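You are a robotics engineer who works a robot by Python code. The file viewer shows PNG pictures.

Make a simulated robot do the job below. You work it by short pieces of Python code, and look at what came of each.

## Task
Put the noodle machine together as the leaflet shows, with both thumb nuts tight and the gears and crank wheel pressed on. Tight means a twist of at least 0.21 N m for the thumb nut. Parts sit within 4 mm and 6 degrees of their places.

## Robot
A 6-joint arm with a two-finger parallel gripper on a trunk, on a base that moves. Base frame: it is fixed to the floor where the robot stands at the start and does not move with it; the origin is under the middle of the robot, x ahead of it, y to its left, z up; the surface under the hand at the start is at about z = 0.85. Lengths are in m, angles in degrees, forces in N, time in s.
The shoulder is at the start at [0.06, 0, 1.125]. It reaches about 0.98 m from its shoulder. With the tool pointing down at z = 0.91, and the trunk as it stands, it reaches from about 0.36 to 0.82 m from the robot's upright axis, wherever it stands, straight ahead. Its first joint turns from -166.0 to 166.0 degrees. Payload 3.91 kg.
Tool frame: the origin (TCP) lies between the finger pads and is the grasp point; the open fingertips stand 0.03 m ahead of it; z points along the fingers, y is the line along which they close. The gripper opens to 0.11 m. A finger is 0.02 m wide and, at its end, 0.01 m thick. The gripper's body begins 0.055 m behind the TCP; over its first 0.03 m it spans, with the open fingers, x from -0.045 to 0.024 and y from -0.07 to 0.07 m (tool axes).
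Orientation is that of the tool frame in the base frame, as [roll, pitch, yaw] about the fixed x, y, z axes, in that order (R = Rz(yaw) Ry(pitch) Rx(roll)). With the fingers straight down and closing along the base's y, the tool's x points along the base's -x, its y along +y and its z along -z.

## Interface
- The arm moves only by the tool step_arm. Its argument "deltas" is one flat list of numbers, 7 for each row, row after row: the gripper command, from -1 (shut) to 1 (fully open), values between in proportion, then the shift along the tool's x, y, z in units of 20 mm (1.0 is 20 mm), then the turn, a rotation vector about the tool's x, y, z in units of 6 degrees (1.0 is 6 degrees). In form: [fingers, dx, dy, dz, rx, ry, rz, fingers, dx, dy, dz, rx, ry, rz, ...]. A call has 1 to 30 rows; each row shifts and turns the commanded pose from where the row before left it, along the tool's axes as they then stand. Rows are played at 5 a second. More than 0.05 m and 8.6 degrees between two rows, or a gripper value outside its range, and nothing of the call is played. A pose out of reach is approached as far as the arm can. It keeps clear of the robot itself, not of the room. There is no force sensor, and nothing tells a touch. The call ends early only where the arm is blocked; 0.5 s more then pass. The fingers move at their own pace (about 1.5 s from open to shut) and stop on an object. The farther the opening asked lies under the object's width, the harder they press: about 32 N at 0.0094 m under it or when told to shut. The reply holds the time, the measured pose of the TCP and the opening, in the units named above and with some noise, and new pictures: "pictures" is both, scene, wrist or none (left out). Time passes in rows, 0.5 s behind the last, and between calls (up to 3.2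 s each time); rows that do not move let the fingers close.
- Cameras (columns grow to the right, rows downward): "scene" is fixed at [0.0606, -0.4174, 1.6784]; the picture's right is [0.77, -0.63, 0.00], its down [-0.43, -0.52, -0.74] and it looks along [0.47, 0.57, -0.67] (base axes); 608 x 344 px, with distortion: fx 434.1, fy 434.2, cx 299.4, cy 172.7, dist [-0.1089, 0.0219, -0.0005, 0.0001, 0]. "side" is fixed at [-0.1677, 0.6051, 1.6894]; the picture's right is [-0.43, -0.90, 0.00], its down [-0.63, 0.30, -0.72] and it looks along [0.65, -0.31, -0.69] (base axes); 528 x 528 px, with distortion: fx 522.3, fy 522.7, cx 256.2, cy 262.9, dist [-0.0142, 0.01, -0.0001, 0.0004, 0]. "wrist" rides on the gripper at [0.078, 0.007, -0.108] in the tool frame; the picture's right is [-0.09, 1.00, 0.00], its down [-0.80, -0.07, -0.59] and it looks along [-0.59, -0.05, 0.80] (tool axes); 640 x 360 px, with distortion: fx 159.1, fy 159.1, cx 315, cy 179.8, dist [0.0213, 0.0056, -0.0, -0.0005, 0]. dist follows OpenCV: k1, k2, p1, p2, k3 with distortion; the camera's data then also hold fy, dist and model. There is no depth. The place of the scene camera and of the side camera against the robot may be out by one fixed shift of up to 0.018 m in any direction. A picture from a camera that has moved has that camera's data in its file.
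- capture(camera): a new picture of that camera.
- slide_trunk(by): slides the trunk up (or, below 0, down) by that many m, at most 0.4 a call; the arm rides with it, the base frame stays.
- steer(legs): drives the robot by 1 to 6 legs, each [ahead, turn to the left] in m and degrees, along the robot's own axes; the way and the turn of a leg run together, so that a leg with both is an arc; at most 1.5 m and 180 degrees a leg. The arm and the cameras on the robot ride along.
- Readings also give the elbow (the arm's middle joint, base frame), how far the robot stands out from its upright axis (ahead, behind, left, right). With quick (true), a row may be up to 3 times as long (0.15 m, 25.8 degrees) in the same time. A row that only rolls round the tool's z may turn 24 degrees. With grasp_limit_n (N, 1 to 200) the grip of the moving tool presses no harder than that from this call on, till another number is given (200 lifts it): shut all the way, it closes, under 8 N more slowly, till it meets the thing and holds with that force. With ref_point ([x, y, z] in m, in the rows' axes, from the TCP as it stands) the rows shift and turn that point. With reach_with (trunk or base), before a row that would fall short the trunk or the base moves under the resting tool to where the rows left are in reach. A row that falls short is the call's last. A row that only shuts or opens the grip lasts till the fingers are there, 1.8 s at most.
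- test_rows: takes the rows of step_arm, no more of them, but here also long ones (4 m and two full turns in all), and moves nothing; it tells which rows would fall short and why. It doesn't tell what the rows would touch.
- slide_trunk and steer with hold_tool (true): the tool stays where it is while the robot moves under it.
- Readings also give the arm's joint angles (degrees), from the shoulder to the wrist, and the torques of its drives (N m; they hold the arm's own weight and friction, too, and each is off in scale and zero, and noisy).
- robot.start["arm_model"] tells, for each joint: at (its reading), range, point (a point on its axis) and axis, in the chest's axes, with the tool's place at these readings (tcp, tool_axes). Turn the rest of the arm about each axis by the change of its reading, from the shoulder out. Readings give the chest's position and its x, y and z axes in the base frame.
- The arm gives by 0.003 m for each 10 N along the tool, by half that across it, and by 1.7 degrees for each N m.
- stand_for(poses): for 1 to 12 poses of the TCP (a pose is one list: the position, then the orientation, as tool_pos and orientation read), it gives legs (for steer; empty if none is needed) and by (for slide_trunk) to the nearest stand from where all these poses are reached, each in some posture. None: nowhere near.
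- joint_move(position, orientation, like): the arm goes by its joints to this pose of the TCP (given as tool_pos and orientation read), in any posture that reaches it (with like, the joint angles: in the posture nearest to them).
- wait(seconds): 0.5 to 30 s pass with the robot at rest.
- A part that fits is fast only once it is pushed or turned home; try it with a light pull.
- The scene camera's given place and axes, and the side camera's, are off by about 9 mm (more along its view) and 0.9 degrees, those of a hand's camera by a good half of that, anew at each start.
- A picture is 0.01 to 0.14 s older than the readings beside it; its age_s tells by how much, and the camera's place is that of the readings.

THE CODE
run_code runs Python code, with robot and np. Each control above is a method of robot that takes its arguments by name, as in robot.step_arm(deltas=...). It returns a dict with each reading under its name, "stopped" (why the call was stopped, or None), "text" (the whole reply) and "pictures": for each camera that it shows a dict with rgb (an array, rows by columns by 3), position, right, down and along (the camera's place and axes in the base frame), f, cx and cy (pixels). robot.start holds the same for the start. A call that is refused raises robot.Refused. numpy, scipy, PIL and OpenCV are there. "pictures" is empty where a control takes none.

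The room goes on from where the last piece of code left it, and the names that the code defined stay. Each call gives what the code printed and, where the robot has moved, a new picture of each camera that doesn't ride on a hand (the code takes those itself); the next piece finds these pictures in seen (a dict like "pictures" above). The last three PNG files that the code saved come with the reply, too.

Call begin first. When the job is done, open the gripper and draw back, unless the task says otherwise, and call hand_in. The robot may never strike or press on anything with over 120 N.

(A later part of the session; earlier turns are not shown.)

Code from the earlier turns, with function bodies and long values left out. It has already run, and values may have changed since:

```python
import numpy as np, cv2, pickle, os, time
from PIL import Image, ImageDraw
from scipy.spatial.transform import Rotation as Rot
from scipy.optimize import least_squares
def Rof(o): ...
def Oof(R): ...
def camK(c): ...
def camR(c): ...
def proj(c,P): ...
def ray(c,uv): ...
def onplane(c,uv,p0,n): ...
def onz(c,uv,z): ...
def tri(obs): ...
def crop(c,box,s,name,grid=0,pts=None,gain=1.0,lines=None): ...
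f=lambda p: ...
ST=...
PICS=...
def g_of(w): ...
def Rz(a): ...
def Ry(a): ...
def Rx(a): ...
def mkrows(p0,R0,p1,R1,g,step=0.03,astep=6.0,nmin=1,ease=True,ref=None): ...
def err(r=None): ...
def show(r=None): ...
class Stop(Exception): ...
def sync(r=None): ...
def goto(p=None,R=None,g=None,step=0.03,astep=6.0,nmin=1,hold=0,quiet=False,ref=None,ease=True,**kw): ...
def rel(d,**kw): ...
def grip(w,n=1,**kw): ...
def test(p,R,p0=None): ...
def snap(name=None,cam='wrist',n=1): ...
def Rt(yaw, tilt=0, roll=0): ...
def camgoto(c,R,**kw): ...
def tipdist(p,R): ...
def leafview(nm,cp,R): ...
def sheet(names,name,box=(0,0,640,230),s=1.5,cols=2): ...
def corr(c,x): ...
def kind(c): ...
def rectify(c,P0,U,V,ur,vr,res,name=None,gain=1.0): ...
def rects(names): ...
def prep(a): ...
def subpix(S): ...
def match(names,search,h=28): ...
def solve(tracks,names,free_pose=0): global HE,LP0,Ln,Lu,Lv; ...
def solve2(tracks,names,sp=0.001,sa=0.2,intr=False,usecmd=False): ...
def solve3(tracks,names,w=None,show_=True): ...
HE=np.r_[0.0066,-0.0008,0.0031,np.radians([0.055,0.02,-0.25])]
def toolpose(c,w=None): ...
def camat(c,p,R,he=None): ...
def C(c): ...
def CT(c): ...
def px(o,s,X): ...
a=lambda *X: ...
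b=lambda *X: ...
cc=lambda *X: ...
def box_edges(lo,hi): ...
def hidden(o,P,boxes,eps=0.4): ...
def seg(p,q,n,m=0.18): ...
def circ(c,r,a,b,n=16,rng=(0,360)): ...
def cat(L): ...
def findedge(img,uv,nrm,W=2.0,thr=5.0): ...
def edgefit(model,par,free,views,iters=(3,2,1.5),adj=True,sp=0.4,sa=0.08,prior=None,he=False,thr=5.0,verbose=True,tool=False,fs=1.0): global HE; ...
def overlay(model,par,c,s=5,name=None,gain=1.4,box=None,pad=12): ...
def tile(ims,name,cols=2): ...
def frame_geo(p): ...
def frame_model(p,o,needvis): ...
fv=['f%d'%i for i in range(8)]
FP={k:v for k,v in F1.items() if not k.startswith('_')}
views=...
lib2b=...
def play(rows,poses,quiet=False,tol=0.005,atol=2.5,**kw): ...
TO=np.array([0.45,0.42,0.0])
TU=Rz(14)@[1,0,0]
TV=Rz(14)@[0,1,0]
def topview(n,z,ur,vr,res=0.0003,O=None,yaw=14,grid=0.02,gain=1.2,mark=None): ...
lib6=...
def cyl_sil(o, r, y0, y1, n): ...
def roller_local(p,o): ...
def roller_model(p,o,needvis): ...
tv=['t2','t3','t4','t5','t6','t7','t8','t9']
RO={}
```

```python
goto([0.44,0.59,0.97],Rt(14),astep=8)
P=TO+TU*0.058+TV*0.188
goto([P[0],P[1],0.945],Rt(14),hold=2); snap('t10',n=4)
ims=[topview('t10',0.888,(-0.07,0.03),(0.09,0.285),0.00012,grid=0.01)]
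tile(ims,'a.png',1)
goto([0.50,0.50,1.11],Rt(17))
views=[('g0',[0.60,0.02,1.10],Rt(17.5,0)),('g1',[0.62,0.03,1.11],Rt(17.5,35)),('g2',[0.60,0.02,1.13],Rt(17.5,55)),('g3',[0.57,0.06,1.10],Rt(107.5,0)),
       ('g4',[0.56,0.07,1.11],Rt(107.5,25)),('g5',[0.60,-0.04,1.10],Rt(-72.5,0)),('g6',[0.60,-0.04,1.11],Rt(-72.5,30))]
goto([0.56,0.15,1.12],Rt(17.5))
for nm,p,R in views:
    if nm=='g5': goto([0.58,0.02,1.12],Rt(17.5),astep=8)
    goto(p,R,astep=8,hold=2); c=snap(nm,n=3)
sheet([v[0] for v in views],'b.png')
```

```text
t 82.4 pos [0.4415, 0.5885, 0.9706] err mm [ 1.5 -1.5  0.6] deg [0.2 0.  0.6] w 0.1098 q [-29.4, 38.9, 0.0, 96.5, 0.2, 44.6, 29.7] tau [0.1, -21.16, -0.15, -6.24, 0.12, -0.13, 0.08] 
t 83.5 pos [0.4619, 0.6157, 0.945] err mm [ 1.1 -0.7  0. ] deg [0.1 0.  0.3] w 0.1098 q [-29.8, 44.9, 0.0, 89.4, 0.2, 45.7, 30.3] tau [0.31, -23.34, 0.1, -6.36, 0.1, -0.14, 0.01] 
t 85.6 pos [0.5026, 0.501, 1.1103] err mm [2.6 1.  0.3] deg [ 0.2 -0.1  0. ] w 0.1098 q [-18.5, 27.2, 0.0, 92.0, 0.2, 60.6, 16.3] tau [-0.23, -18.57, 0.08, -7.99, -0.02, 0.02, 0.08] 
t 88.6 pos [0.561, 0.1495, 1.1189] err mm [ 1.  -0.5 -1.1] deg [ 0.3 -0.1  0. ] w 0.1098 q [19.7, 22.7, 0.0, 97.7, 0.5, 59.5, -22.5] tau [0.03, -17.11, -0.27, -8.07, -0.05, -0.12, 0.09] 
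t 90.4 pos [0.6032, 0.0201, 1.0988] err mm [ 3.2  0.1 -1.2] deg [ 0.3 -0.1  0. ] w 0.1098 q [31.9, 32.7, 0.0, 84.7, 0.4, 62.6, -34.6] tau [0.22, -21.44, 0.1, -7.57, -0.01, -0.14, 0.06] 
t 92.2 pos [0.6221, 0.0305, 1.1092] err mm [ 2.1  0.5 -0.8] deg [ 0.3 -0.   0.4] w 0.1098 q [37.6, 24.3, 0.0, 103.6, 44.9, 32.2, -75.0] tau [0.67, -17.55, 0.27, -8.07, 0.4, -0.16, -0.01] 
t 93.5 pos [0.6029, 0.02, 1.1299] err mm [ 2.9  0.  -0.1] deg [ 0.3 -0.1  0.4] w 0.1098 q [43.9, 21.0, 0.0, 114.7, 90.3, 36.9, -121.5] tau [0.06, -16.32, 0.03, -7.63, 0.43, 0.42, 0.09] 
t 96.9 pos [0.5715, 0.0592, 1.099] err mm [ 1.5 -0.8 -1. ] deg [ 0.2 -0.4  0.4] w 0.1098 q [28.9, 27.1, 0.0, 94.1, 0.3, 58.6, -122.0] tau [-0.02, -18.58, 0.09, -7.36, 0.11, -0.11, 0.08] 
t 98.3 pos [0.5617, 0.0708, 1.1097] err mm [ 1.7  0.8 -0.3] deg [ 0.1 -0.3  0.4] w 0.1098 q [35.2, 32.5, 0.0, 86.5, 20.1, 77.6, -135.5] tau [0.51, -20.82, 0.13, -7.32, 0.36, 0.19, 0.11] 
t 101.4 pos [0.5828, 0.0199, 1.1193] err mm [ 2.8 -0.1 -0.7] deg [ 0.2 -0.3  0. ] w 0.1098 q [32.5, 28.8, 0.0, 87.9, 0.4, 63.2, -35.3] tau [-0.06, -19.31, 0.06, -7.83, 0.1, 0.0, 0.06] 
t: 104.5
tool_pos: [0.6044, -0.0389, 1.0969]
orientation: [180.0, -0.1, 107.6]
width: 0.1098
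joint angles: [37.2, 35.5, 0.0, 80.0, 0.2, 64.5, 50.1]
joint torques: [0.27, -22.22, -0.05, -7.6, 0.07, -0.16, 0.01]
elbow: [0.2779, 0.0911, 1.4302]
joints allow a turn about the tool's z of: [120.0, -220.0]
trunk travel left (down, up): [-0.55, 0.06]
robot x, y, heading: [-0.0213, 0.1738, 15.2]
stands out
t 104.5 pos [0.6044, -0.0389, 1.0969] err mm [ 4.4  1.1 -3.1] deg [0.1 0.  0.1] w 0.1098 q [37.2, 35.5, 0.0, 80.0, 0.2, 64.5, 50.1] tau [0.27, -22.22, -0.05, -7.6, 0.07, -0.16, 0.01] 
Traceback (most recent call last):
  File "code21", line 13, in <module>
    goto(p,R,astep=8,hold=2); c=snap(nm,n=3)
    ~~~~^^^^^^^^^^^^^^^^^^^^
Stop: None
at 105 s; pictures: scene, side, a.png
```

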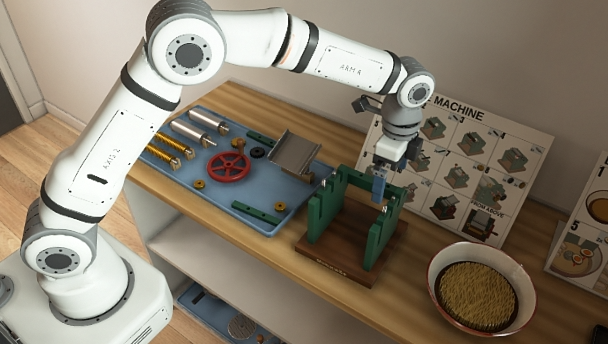

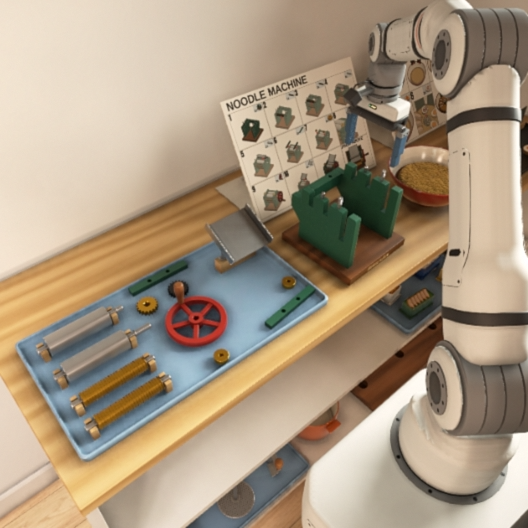

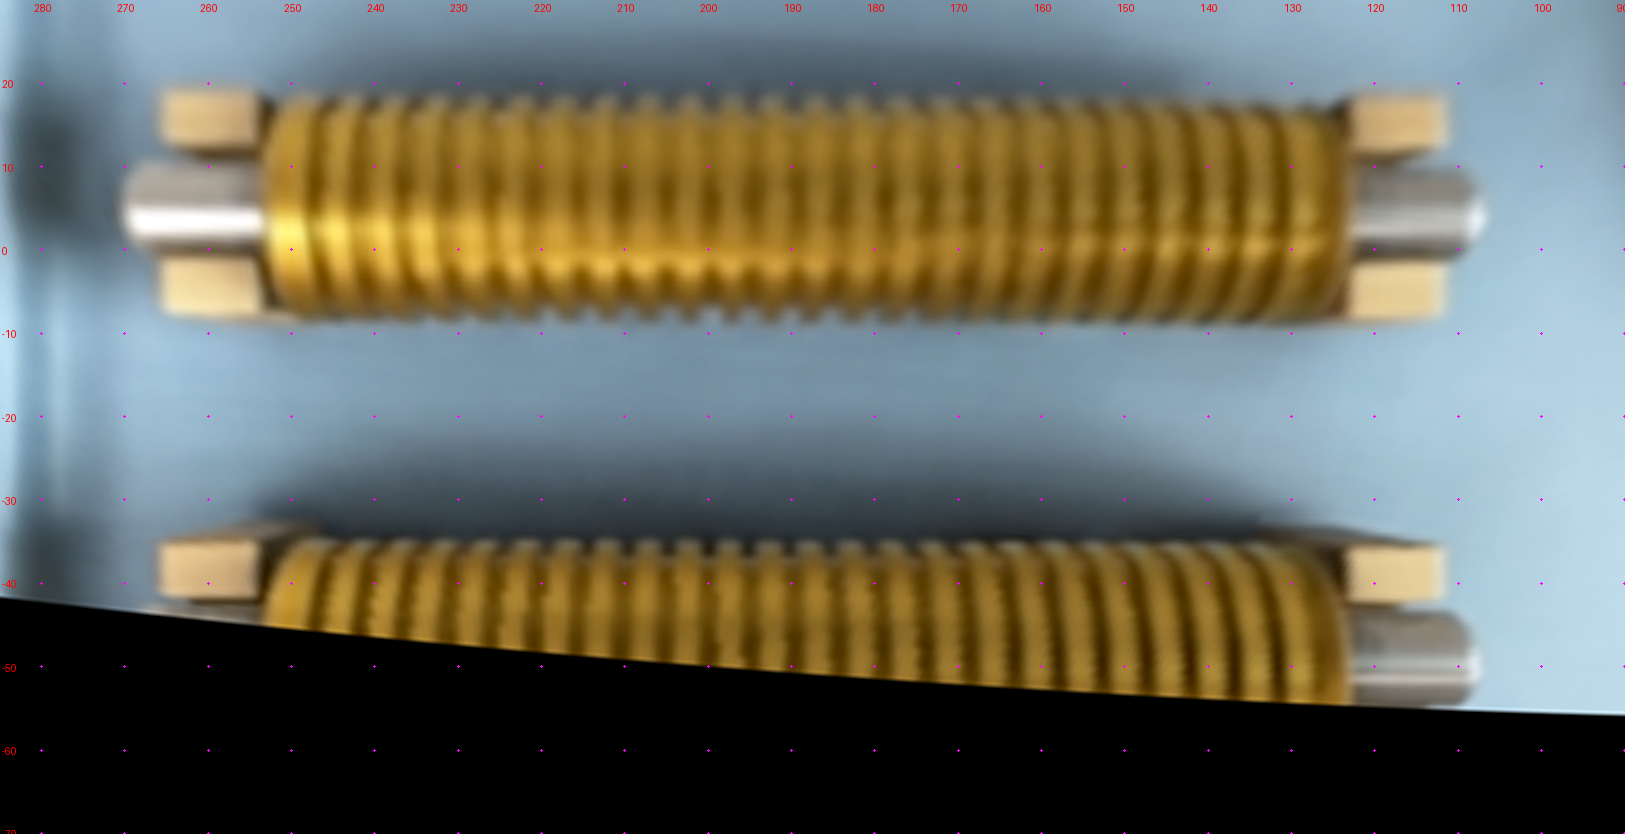

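```python
def fitrigid(L):
    def fun(x):
        E=Rot.from_rotvec(x[3:]).as_matrix(); r=[]
        for p,R,pm,Rm in L: r+=[(E@(p-L[0][0])+L[0][0]+x[:3]-pm)/0.0007,np.degrees(Rot.from_matrix(E@R@Rm.T).as_rotvec())/0.13]
        return np.concatenate(r)
    s=least_squares(fun,np.zeros(6),x_scale=0.001); E=Rot.from_rotvec(s.x[3:]).as_matrix(); print(s.x[:3]*1000,np.degrees(s.x[3:]),np.sqrt(np.mean(s.fun**2)))
    return lambda p,R:(E@(p-L[0][0])+L[0][0]+s.x[:3],E@R)
def ent(n): c=PICS[n]; return (c['cmd_p'],c['cmd_R'],np.array(c['read']['tool_pos']),Rof(c['read']['orientation']))
for grp,extra in [(['t0','t1','t2','t3','t4','t5'],[]),(['t8','t9','t10','g0','g1','g2','g3','g4'],[(*ST['aim'],np.array(ST['last']['tool_pos']),Rof(ST['last']['orientation']))])]:
    F=fitrigid([ent(n) for n in grp]+extra)
    for n in grp: PICS[n]['cmd_p'],PICS[n]['cmd_R']=F(PICS[n]['cmd_p'],PICS[n]['cmd_R'])
ST['p'],ST['R']=F(*ST['aim']); show()
lib2b=r'''
if 'LOG' not in globals(): LOG=[]
def sk(v): return np.array([[0,-v[2],v[1]],[v[2],0,-v[0]],[-v[1],v[0],0]])
def sync(r=None,sp=0.0009,sa=0.2):
    r=r or ST['last']; ST['last']=r; ST['p']=np.array(r['tool_pos'],float); ST['R']=Rof(r['orientation'])
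    ST['P']=np.diag([sp**2]*3+[np.radians(sa)**2]*3)
def kf(dp,r,update):
    A=np.eye(6); A[:3,3:]=-sk(dp); P=A@ST['P']@A.T+np.diag([0.00004**2]*3+[np.radians(0.006)**2]*3)
    if update:
        e,a=err(r); z=np.r_[e/1000,np.radians(a)]; K=P@np.linalg.inv(P+np.diag([0.0009**2]*3+[np.radians(0.17)**2]*3))
        x=K@z; P=(np.eye(6)-K)@P; ST['p']=ST['p']+x[:3]; ST['R']=Rot.from_rotvec(x[3:]).as_matrix()@ST['R']
    ST['P']=P
def play(rows,poses,quiet=False,tol=0.005,atol=2.5,free=True,**kw):
    p00=ST['p'].copy()
    for i in range(0,len(rows),30):
        dl=[float(x) for row in rows[i:i+30] for x in row]
        t=robot.test_rows(deltas=dl)['text']
        if 'every row is in reach' not in t: print(t); raise Stop('reach')
        r=robot.step_arm(deltas=dl,**kw)
        k=min(i+30,len(rows))-1; dp=poses[k][0]-ST['p']
        ST['last']=r; ST['p'],ST['R']=poses[k]; ST['g']=rows[k][0]
        LOG.append((ST['p'].copy(),ST['R'].copy(),{a:b for a,b in r.items() if a!='pictures'}))
        e,a=err(r); odd=not r['text'].startswith('t:')
        bad=r['stopped'] or odd or np.linalg.norm(e)>tol*1000 or np.linalg.norm(a)>atol
        kf(dp,r,free and not bad and k==len(rows)-1 and np.linalg.norm(ST['p']-p00)>0.015)
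        if bad:
            print(r['text'][:300]); show(r); ST['aim']=(ST['p'],ST['R'])
            if r['stopped'] or odd or np.linalg.norm(e)>15: sync(r)
            raise Stop(str(r['stopped']))
    if not quiet: show(r)
    return r
'''
open('lib2b.py','w').write(lib2b); exec(lib2b)
ST['P']=np.diag([0.0004**2]*3+[np.radians(0.05)**2]*3)
snap('g5',n=3)
goto([0.60,-0.04,1.11],Rt(-72.5,30),hold=2); snap('g6',n=3)
goto([0.62,-0.04,1.12],Rt(-30,45),hold=2); snap('g7',n=3)
gv=['g%d'%i for i in range(8)]
sheet(gv,'b.png')
F2=edgefit(frame_model,FP,['x','y','yaw','dz'],gv,he=False,verbose=2)
F3=edgefit(frame_model,F2,['x','y','yaw','u0','u1','s2','s3','w','ch','zt','z1','z2','zb','vi','vo','uh','vh','zc','rh','c0','c1','b0','bv'],gv,he=True,verbose=2)
```

```text
[ 0.0854 -0.9331 -0.4515] [0.0947 0.1423 0.0482] 0.7451962779507068
[0.8932 0.2092 0.3595] [ 0.1663 -0.081   0.2265] 1.0914672200337021
t 104.5 pos [0.6044, -0.0389, 1.0969] err mm [ 1.3  0.8 -1.9] deg [-0.1  0.1 -0.1] w 0.1098 q [37.2, 35.5, 0.0, 80.0, 0.2, 64.5, 50.1] tau [0.27, -22.22, -0.05, -7.6, 0.07, -0.16, 0.01] 
t 106.4 pos [0.601, -0.0393, 1.1108] err mm [1.  0.7 0.8] deg [ 0.2 -0.   0. ] w 0.1098 q [29.1, 27.9, 0.0, 95.5, -36.1, 45.9, 81.5] tau [-0.34, -18.77, -0.04, -7.69, -0.41, -0.17, 0.09] 
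t 108.9 pos [0.6194, -0.0395, 1.1193] err mm [-0.5  0.4 -0.6] deg [-0.2  0.1 -0.1] w 0.1098 q [34.1, 21.8, 0.0, 109.9, -64.9, 8.6, 72.3] tau [-0.18, -17.67, -0.04, -7.68, 0.03, -0.23, 0.03] 
x=553.93(0.16) y=8.66(0.16) yaw=17.60(0.04) dz=-0.35(0.16)
n [256, 121, 87, 205, 135, 167, 130, 74] med px [0.24, 0.21, 0.16, 0.15, 0.2, 0.15, 0.25, 0.23]
[[ 0.35 -0.07 -0.03 -0.02 -0.09 -0.03]
 [-0.15  0.16 -0.06 -0.01  0.06  0.04]
 [-0.47 -0.42 -0.32 -0.06  0.09  0.01]
 [ 0.85 -0.14  0.15 -0.05 -0.02  0.07]
 [ 0.2   0.29  0.25  0.04 -0.06 -0.01]
 [-0.21  0.12  0.22  0.03  0.   -0.04]
 [-0.21  0.16 -0.17 -0.02  0.03  0.05]
 [-0.36 -0.1  -0.05 -0.02  0.01 -0.01]]
x=554.05(0.38) y=8.55(0.20) yaw=17.59(0.11) u0=-51.76(0.23) u1=95.00(0.92) s2=26.51(0.39) s3=68.32(0.70) w=12.94(0.14) ch=1.81(0.10) zt=1011.81(0.93) z1=941.22(1.50) z2=980.35(1.18) zb=876.31(2.47) vi=63.96(0.48) vo=79.15(0.59) uh=114.19(1.04) vh=34.88(0.27) zc=981.34(1.15) rh=4.01(0.07) c0=103.19(0.96) c1=124.86(1.12) b0=-76.39(0.59) bv=97.83(1.05)
n [244, 122, 90, 204, 136, 167, 131, 78] med px [0.19, 0.14, 0.15, 0.15, 0.21, 0.13, 0.2, 0.14]
[[ 0.18  0.05 -0.26  0.01 -0.09 -0.04]
 [-0.04  0.3  -0.02  0.05  0.   -0.  ]
 [-0.16 -0.2   0.01 -0.01  0.03 -0.  ]
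 [ 0.37 -0.32 -0.07 -0.07  0.    0.07]
 [-0.2   0.15  0.24  0.01 -0.04  0.03]
 [-0.05  0.09  0.04  0.02  0.   -0.04]
 [-0.03 -0.1  -0.15 -0.04  0.03  0.02]
 [-0.08  0.03  0.21  0.01 -0.03 -0.02]]
dHE [-0.376  -0.1434 -0.1244 -0.082  -0.0193  0.0105] [0.2753 0.4351 0.6764 0.0698 0.0861 0.0767]
at 109 s; pictures: scene, side, b.png
```

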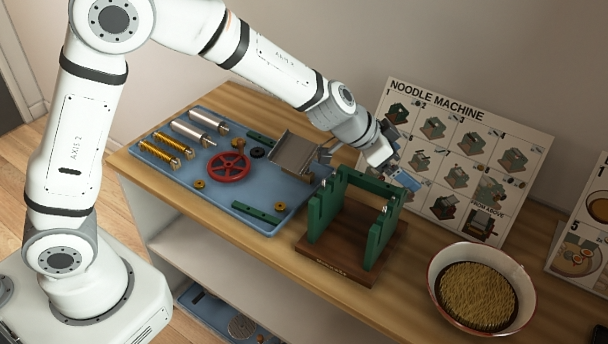

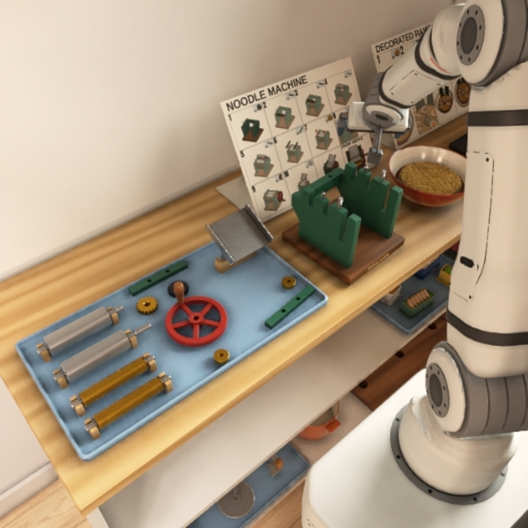

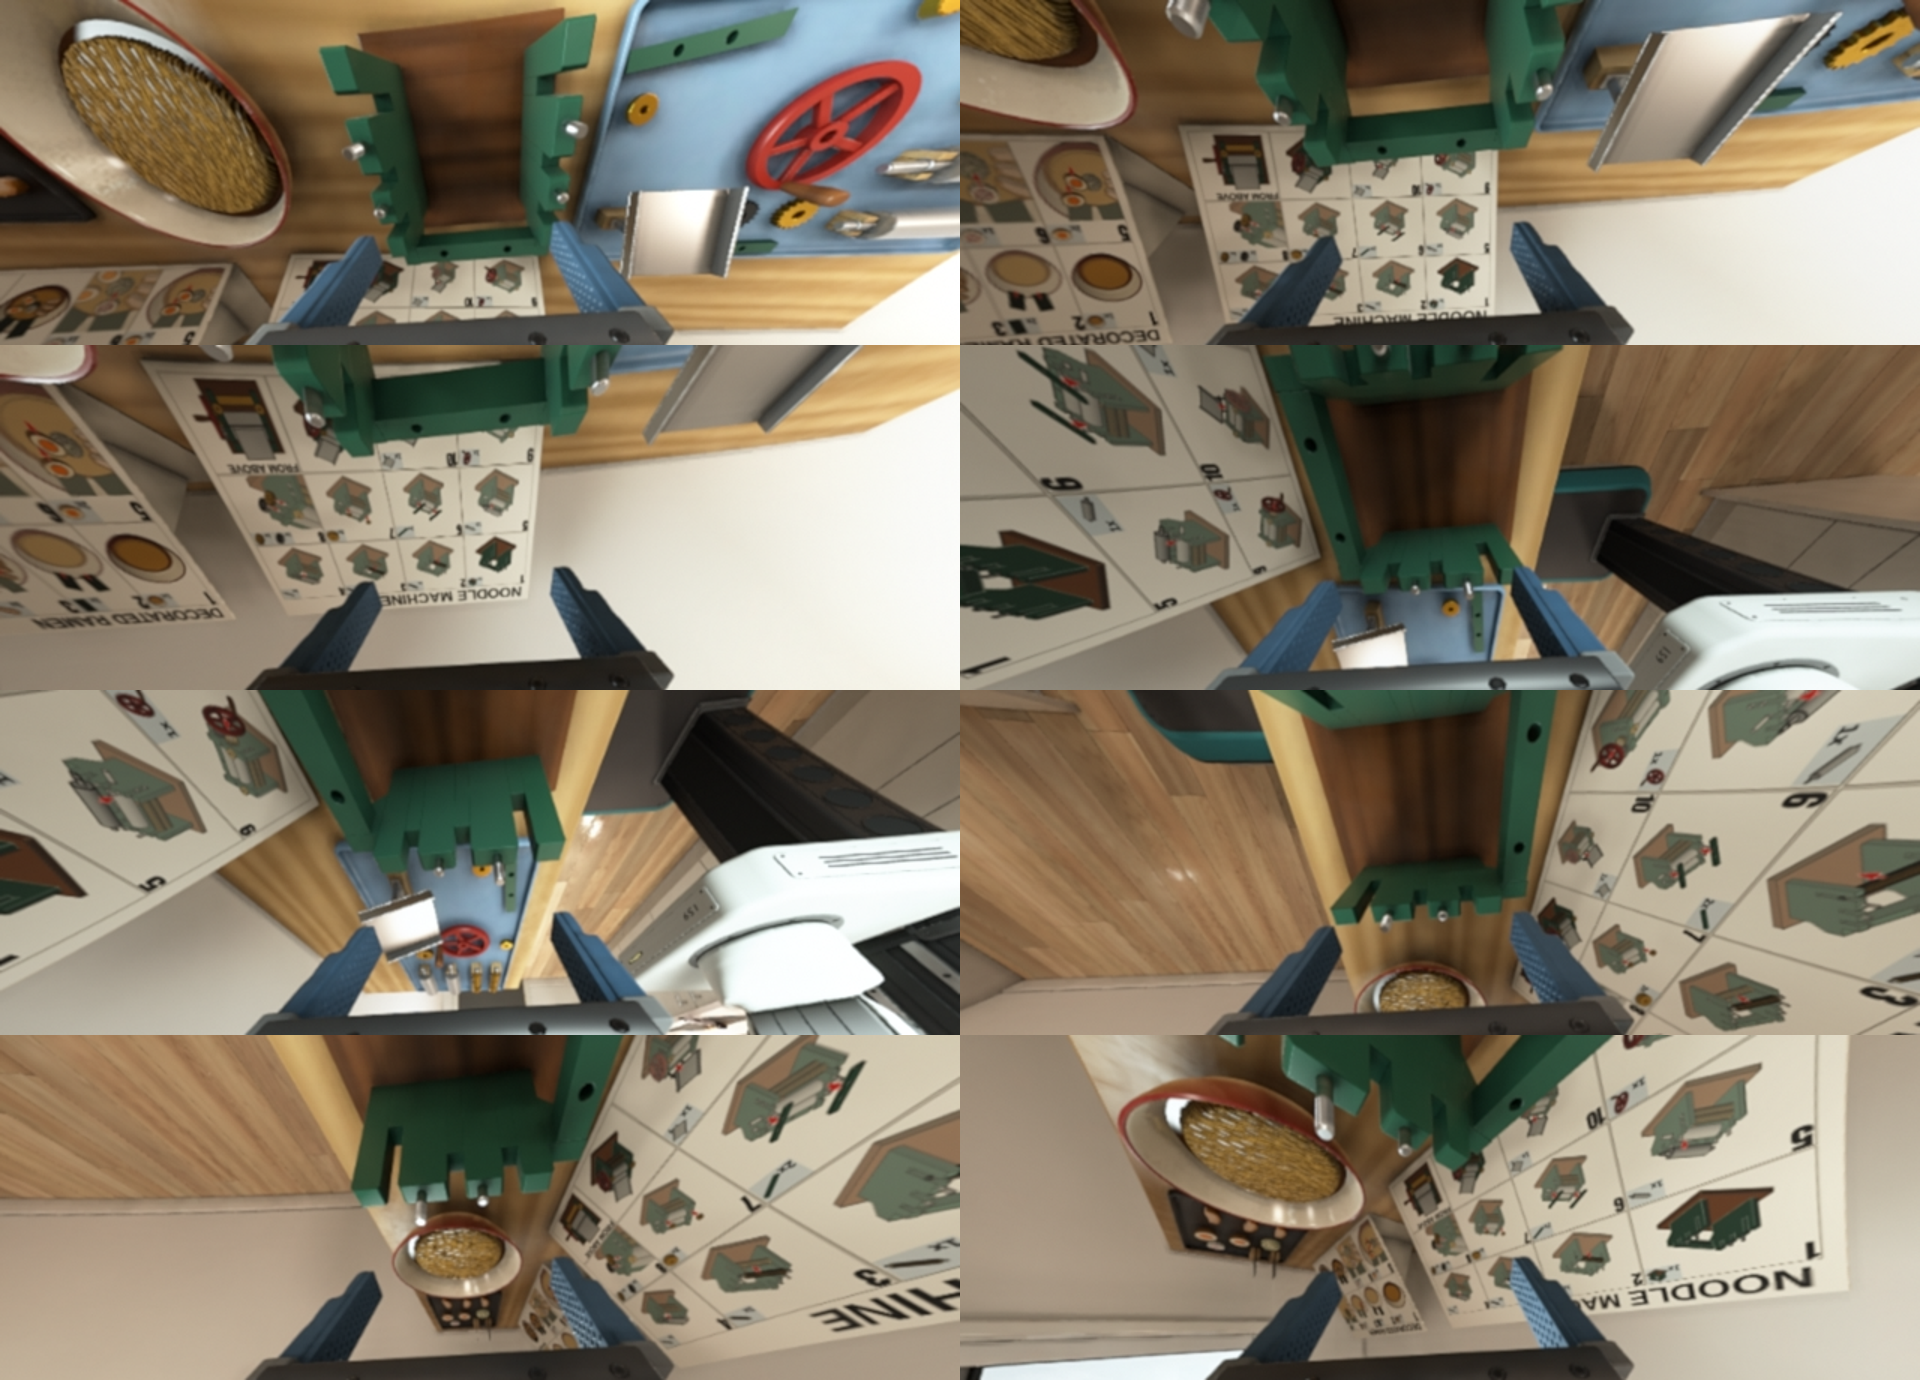

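```python
allv=fv+gv
F4=edgefit(frame_model,F3,['x','y','yaw','u0','u1','s2','s3','w','ch','zt','z1','z2','zb','vi','vo','uh','vh','zc','rh','c0','c1','b0','bv'],allv,he=True,iters=(1.5,1.5),verbose=1)
dh=F4['_x'][-6:]; HE=HE+np.r_[dh[:3]/1000,np.radians(dh[3:])]; print(HE[:3]*1000,np.degrees(HE[3:]))
for n,d in zip(allv,F4['_adj']): PICS[n]['adj']=np.r_[d[:3]/1000,np.radians(d[3:])]
FP={k:v for k,v in F4.items() if not k.startswith('_')}
def FW(u,v,z,p=None):
    p=p or FP; return (Rz(p['yaw'])@np.array([u,v,z],float)+[p['x'],p['y'],p.get('dz',0)])/1000
def WF(P,p=None):
    p=p or FP; return Rz(-p['yaw'])@(np.array(P)*1000-[p['x'],p['y'],p.get('dz',0)])
FU=Rz(FP['yaw'])@[1,0,0]; FV=Rz(FP['yaw'])@[0,1,0]; EZ=np.array([0,0,1.])
def sideview(c,v,ur,zr,res=0.15,gain=1.5,grid=10):
    a=rectify(c,FW(0,v,0),FU,-EZ,(ur[0]/1000,ur[1]/1000),(-zr[1]/1000,-zr[0]/1000),res/1000,None,gain); im=Image.fromarray(a); d=ImageDraw.Draw(im)
    for z in np.arange(np.ceil(zr[0]/grid),zr[1]/grid)*grid:
        Y=(zr[1]-z)/res; d.text((2,Y-5),'%d'%z,fill=(255,255,0))
        for u in np.arange(np.ceil(ur[0]/grid),ur[1]/grid)*grid:
            X=(u-ur[0])/res; d.ellipse([X-1,Y-1,X+1,Y+1],fill=(255,0,255))
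    for u in np.arange(np.ceil(ur[0]/grid),ur[1]/grid)*grid: d.text(((u-ur[0])/res-8,2),'%d'%u,fill=(255,255,0))
    return im
tile([sideview(C('g4'),72,(-60,110),(990,1050),0.12),sideview(C('g6'),-72,(-60,110),(990,1050),0.12),sideview(C('g7'),-72,(-60,110),(990,1050),0.12)],'a.png',1)
```

```text
x=553.79(0.24) y=8.45(0.14) yaw=17.63(0.09) u0=-51.92(0.13) u1=96.08(0.50) s2=26.76(0.21) s3=68.96(0.38) w=12.93(0.08) ch=1.66(0.06) zt=1010.81(0.57) z1=939.94(0.90) z2=979.70(0.70) zb=874.20(1.39) vi=64.46(0.26) vo=79.75(0.32) uh=115.33(0.56) vh=35.17(0.15) zc=979.99(0.68) rh=4.03(0.05) c0=104.24(0.52) c1=126.09(0.60) b0=-76.82(0.34) bv=98.43(0.50)
n [170, 237, 162, 251, 263, 198, 176, 222, 243, 122, 89, 204, 136, 167, 131, 77] med px [0.21, 0.16, 0.13, 0.21, 0.18, 0.15, 0.15, 0.15, 0.2, 0.17, 0.18, 0.15, 0.19, 0.14, 0.21, 0.15]
dHE [-0.3866 -0.4749 -0.6663 -0.1321  0.0436 -0.0092] [0.1919 0.3134 0.452  0.0479 0.0657 0.0698]
[ 6.2134 -1.2749  2.4337] [-0.0771  0.0636 -0.2592]
at 109 s; pictures: a.png
```

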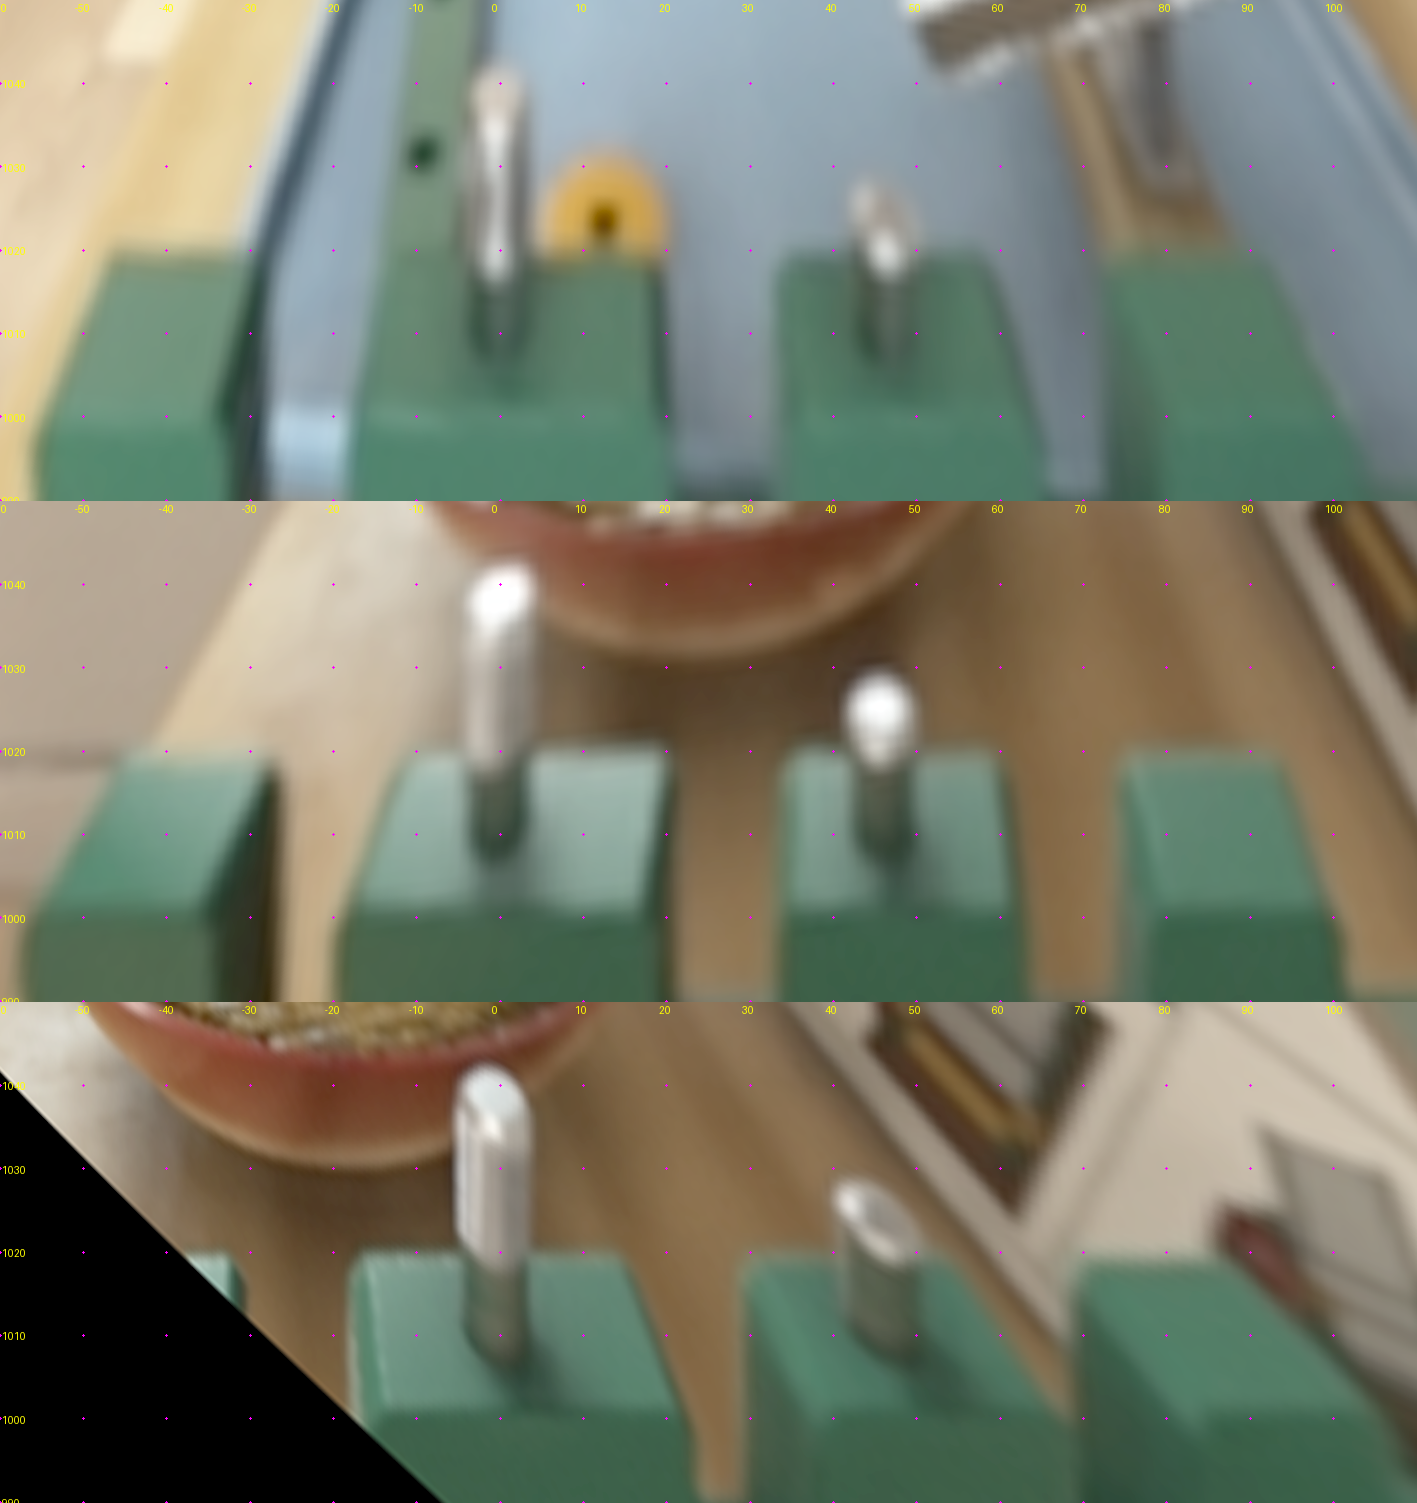

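```python
ct=CT('f1')
for uv,y in [((248.5,157.3),-0.055),((254.2,172),-0.055),((368.5,148),0.055),((365.5,166),0.055)]:
    print(onplane(ct,uv,[0,y,0],[0,1,0])*1000)
tv=['t2','t3','t4','t5','t6','t7','t8','t9','t10']
for nm in RO:
    p=RO[nm]; p['rs']=6; p['Ls']=82
    if nm[0]=='c': p['L']=62
    RO[nm]=edgefit(roller_model,p,['x','y','z','yaw','R','L']+(['re','Le'] if p['Le'] else []),tv,iters=(1.5,1.5))
    q=RO[nm]; print(nm,Rz(-14)@(np.array([q['x'],q['y'],0])-TO*1000))
goto([0.58,0.03,1.14],Rt(17),astep=8)
goto([0.45,0.35,1.12],Rt(70),astep=8,g=g_of(0.042))
Pc1=TO+TU*-0.0494+TV*0.188+[0,0,0.8825]
goto(Pc1+[0,0,0.08],Rt(104),astep=8)
goto(Pc1+[0,0,0.055],step=0.01,hold=2)
c=snap('p1',n=3); crop(c,(200,0,440,230),5,'a.png',grid=10);
```

```text
[ 10.7301 -55.      25.9817]
[ -5.8779 -55.      26.2295]
[10.8494 55.     26.2915]
[-9.3722 55.     28.4119]
x=356.43(0.24) y=590.49(0.21) z=883.69(0.48) yaw=13.88(0.08) R=13.73(0.06) L=61.75(0.18)
n [0, 41, 51, 41, 18, 18, 31, 31, 20] med px [None, 0.29, 0.42, 0.4, 0.7, 0.27, 0.4, 0.34, 0.23]
c1 [-49.5469 188.0659   0.    ]
x=409.22(0.18) y=605.01(0.19) z=882.75(0.40) yaw=13.96(0.08) R=13.29(0.06) L=61.92(0.17)
n [0, 46, 39, 23, 35, 28, 35, 31, 45] med px [None, 0.23, 0.12, 0.3, 0.26, 0.27, 0.41, 0.31, 0.28]
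c2 [  5.1929 189.3752   0.    ]
x=477.67(0.16) y=620.46(0.17) z=882.47(0.37) yaw=13.70(0.07) R=20.00(0.06) L=62.42(0.14) re=2.65(0.18) Le=118.70(0.40)
n [58, 47, 38, 52, 49, 52, 49, 32, 33] med px [0.21, 0.32, 0.16, 0.17, 0.23, 0.2, 0.25, 0.18, 0.15]
r1 [ 75.3442 187.814    0.    ]
x=550.77(0.22) y=638.48(0.18) z=882.80(0.40) yaw=14.35(0.06) R=19.97(0.06) L=62.26(0.13) re=4.59(0.11) Le=98.36(0.38)
n [60, 21, 57, 52, 64, 61, 50, 35, 33] med px [0.29, 0.33, 0.3, 0.27, 0.25, 0.41, 0.29, 0.17, 0.21]
r2 [150.6339 187.6159   0.    ]
t 111.3 pos [0.5805, 0.0302, 1.1391] err mm [ 0.4  0.2 -0.8] deg [-0.1  0.2  0.1] w 0.1098 q [31.5, 27.0, 0.0, 87.5, 0.0, 65.6, -33.6] tau [0.39, -19.01, -0.03, -8.23, 0.05, -0.01, 0.06] 
t 114.4 pos [0.4496, 0.3498, 1.1206] err mm [-0.4 -0.2  0.4] deg [-0.   0.2 -0.2] w 0.0418 q [-5.9, 12.0, 0.0, 113.4, 0.0, 54.8, -49.0] tau [0.62, -14.01, 0.11, -7.09, 0.13, -0.11, 0.01] 
t 117.4 pos [0.3559, 0.5899, 0.9622] err mm [-0.5 -0.4 -0.2] deg [-0.1 -0.  -0.1] w 0.0418 q [-36.3, 33.8, 0.0, 108.3, -0.2, 38.0, -52.6] tau [-0.22, -19.49, 0.07, -5.96, 0.06, -0.06, 0.05] 
t 118.6 pos [0.3566, 0.5893, 0.9379] err mm [-0.  -1.   0.4] deg [-0.1 -0.  -0.2] w 0.0418 q [-36.3, 36.4, 0.0, 108.6, -0.2, 35.0, -52.5] tau [0.21, -20.03, 0.0, -5.4, 0.04, -0.08, 0.08]
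at 119 s; pictures: scene, side, a.png
```

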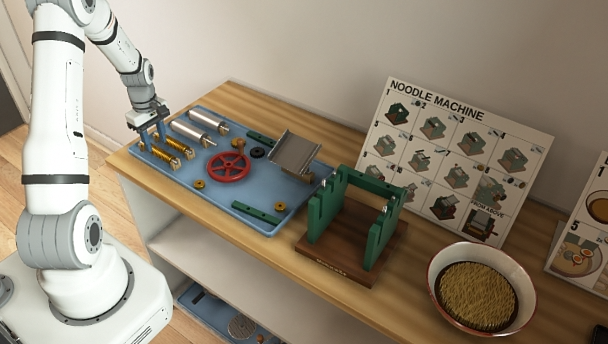

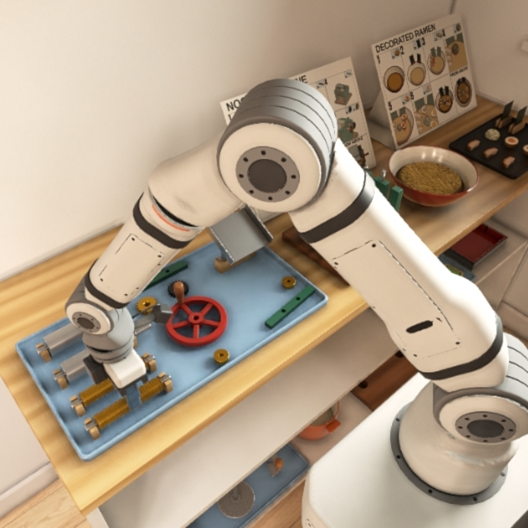

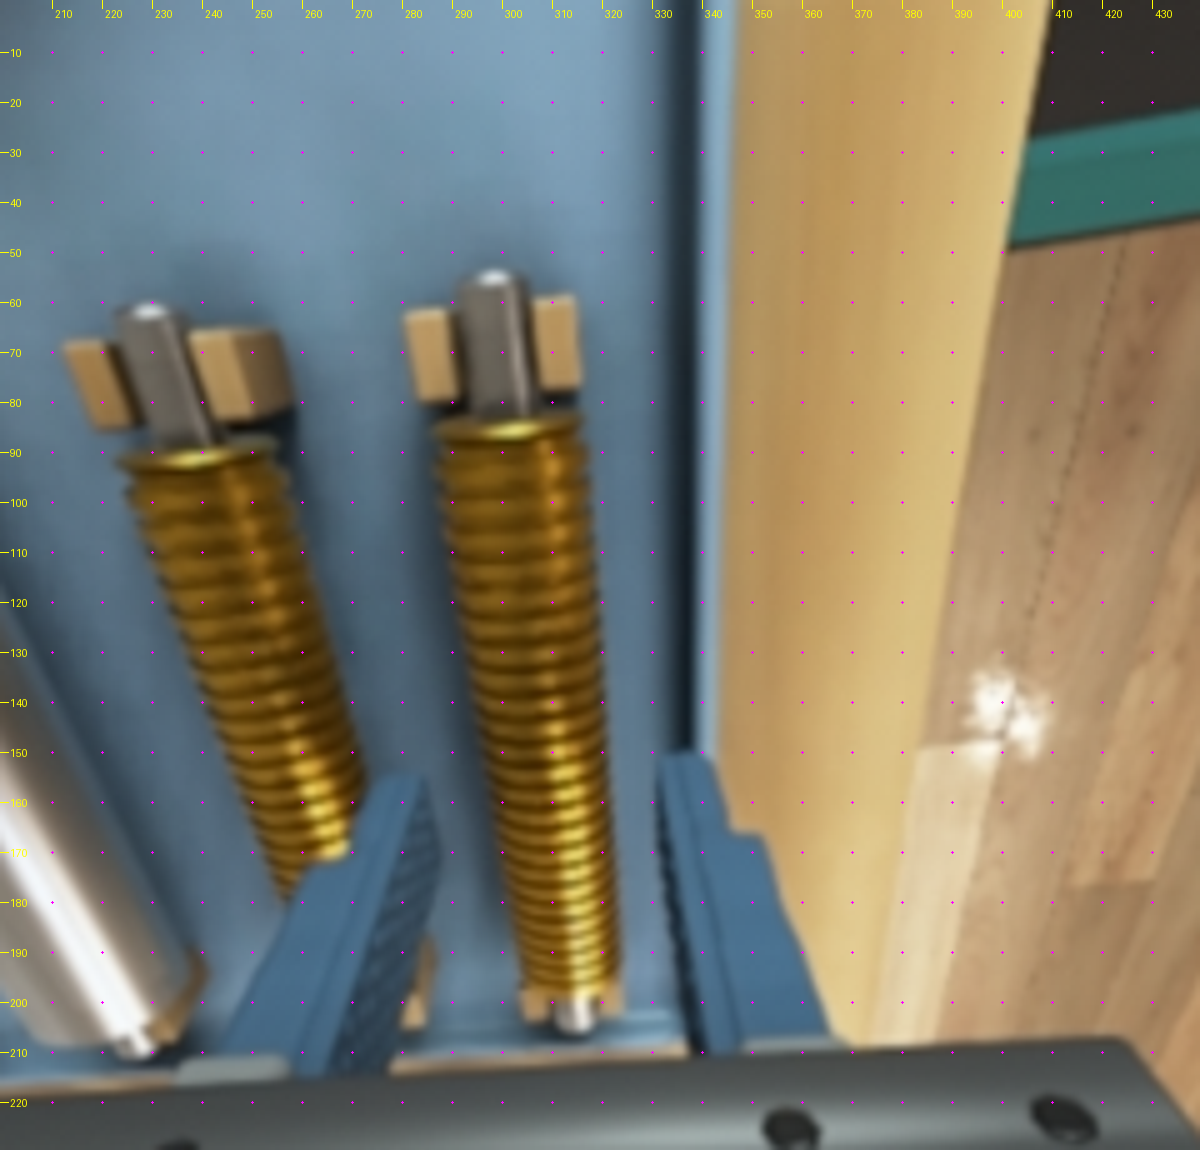

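```python
ct=CT('p1')
for uv,y in [((283.8,154.3),-0.021),((287.8,171),-0.021),((331,150.2),0.021),((330.5,167),0.021)]:
    print(onplane(ct,uv,[0,y,0],[0,1,0])*1000)
for uv in [(274,155.2),(265,172),(260,172.3),(243,211),(341.5,150.3),(345.5,166),(351.5,166.3),(365,206)]:
    print(uv,onplane(ct,uv,[0.01,0,0],[1,0,0])*1000)
goto(Pc1+[0,0,0.020],step=0.008,hold=1)
grip(0.0,grasp_limit_n=200,free=False); grip(0.0,2,free=False)
c0=snap('p2',n=2)
rel([0,0,0.03],step=0.006,hold=2)
c=snap('p3',n=3); tile([crop(c0,(230,0,390,220),5,None,grid=10),crop(c,(230,0,390,220),5,None,grid=10)],'a.png')
```

```text
[ 12.6994 -21.      22.8948]
[ -5.8771 -21.      23.7992]
[15.3962 21.     18.53  ]
[-10.4016  21.      32.7644]
(274, 155.2) [ 10.     -31.6279  27.927 ]
(265, 172) [ 10.     -32.954   -0.1295]
(260, 172.3) [ 10.     -37.0071  -0.0614]
(243, 211) [ 10.     -35.4779 -40.982 ]
(341.5, 150.3) [10.     31.1654 27.5732]
(345.5, 166) [10.     30.6943  0.3847]
(351.5, 166.3) [10.     35.1262 -0.6575]
(365, 206) [ 10.      34.9779 -42.6398]
t 120.3 pos [0.3558, 0.5893, 0.9027] err mm [-0.7 -1.   0.2] deg [-0.1 -0.  -0.2] w 0.0418 q [-36.3, 40.3, 0.0, 108.6, -0.2, 31.1, -52.5] tau [0.2, -20.2, 0.03, -4.81, 0.09, -0.16, 0.03] 
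t 121.5 pos [0.3561, 0.5895, 0.9024] err mm [-0.4 -0.8 -0.1] deg [-0.1 -0.  -0.2] w 0.0275 q [-36.3, 40.4, 0.0, 108.6, -0.2, 31.1, -52.5] tau [-0.31, -21.28, -0.09, -5.77, -0.23, 0.2, 0.18] 
t 122.0 pos [0.3562, 0.5891, 0.9024] err mm [-0.3 -1.2 -0.1] deg [-0.1 -0.1 -0.2] w 0.0275 q [-36.3, 40.3, 0.0, 108.7, -0.2, 31.0, -52.5] tau [-0.34, -22.06, -0.1, -5.43, 0.23, 0.3, -0.07] 
t 124.0 pos [0.3561, 0.5906, 0.9334] err mm [-0.4  0.2  0.8] deg [-0.1 -0.  -0.2] w 0.0275 q [-36.3, 36.9, 0.0, 108.6, -0.2, 34.6, -52.5] tau [0.22, -23.45, -0.09, -6.86, 0.05, -0.15, 0.04]
at 124 s; pictures: scene, side, a.png
```

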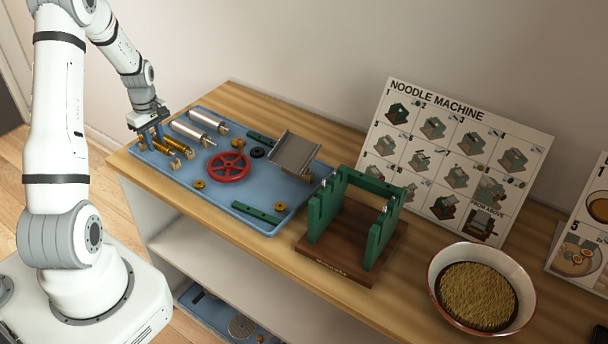

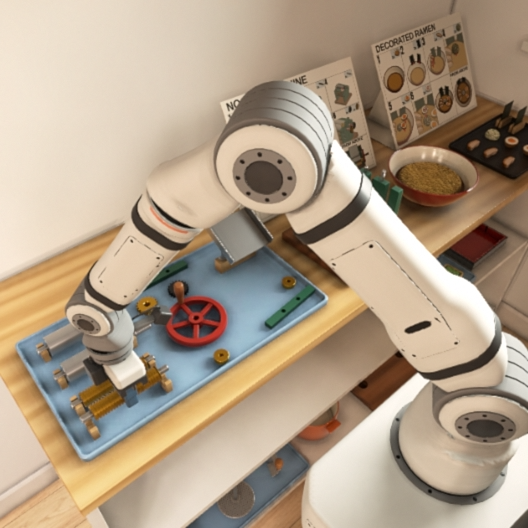

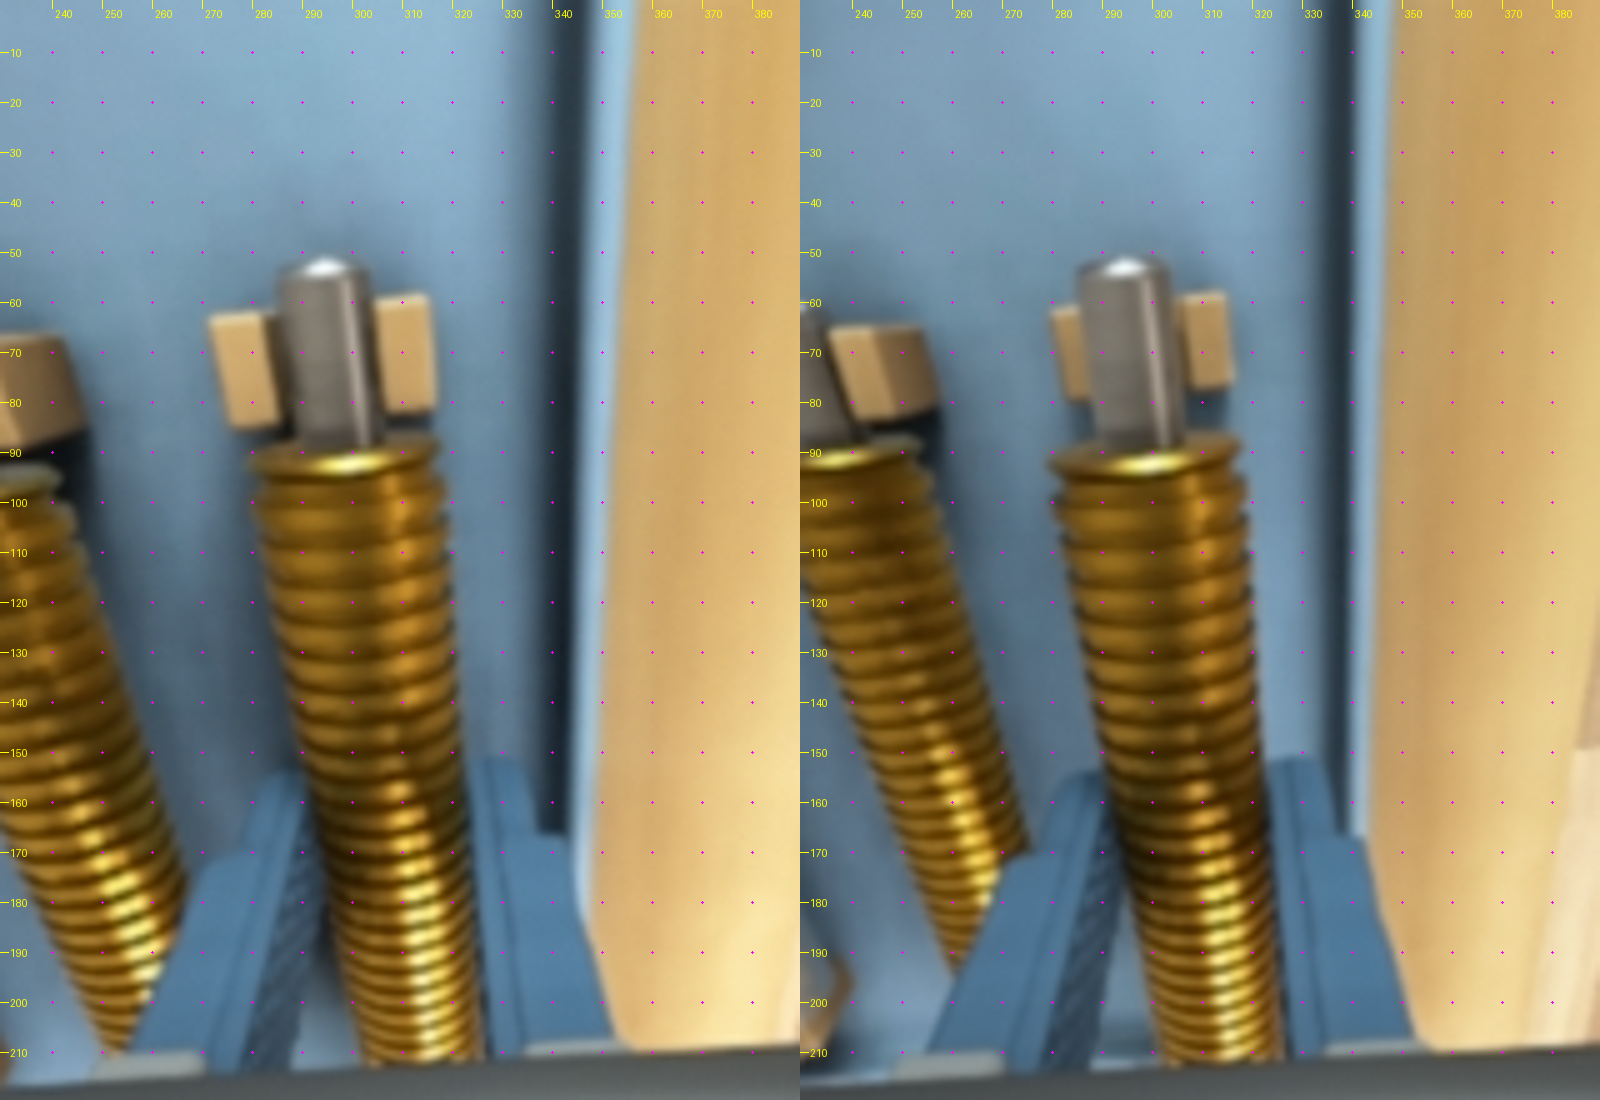

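```python
def heldfit(c,R,Le=0,z=20,free=('x','y','yaw'),L=62.2):
    c=dict(c); m=np.full((360,640),255,np.uint8); m[206:]=0; m[148:,:]=0; c['mask']=m
    p=dict(x=0,y=0,z=z,yaw=90,pit=0,R=R,L=L,rs=6,Ls=81,re=4,Le=Le)
    return edgefit(roller_model,p,list(free),[c],iters=(2.5,1.5),tool=True)
H=heldfit(PICS['p3'],13.6,free=('x','y','yaw','R'))
im1=overlay(roller_model,H,CT('p3'),6,box=(250,30,360,215))
rel([0,0,0.17],step=0.03)
goto([0.46,0.30,1.11],Rt(107.6),step=0.03)
goto(FW(-23.5,0,1085),step=0.03)
goto(FW(-23.5,0,1055),step=0.01,hold=2)
c=snap('i1',n=3)
im2=overlay(frame_model,FP,C('i1'),6,box=(200,30,380,215))
tile([im1,im2],'a.png') if im1.width+im2.width<0 else None
o=Image.new('RGB',(im1.width+im2.width,im1.height)); o.paste(im1,(0,0)); o.paste(im2,(im1.width,0)); o.save('a.png')
```

```text
x=-0.76(0.12) y=-0.33(0.28) yaw=90.10(0.29) R=13.61(0.14)
n [22] med px [0.19]
t 125.9 pos [0.3559, 0.5912, 1.1033] err mm [-0.5  0.7  0.6] deg [-0.2  0.  -0.2] w 0.0275 q [-36.3, 21.6, 0.0, 102.1, -0.1, 56.4, -52.6] tau [0.53, -19.79, -0.05, -9.44, 0.03, -0.15, 0.04] 
t 128.8 pos [0.4593, 0.2997, 1.1105] err mm [-0.6 -0.3  0.5] deg [-0.2 -0.1 -0.1] w 0.0275 q [0.7, 11.7, 0.0, 115.3, -0.3, 52.8, -93.0] tau [-0.15, -15.73, 0.02, -9.2, -0.07, -0.15, 0.08] 
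t 131.7 pos [0.5319, 0.0017, 1.0853] err mm [0.4 0.3 0.6] deg [ 0.1 -0.1 -0. ] w 0.0275 q [35.9, 25.4, 0.0, 99.3, 0.0, 55.2, -128.6] tau [-0.26, -21.84, 0.0, -9.01, -0.04, -0.15, 0.09] 
t 133.1 pos [0.5328, 0.0018, 1.0553] err mm [1.3 0.4 0.6] deg [ 0.1 -0.  -0.1] w 0.0275 q [36.0, 27.5, 0.0, 101.1, 0.0, 51.2, -128.6] tau [-0.16, -21.8, -0.07, -8.85, 0.03, -0.11, 0.06]
at 133 s; pictures: scene, side, a.png
```

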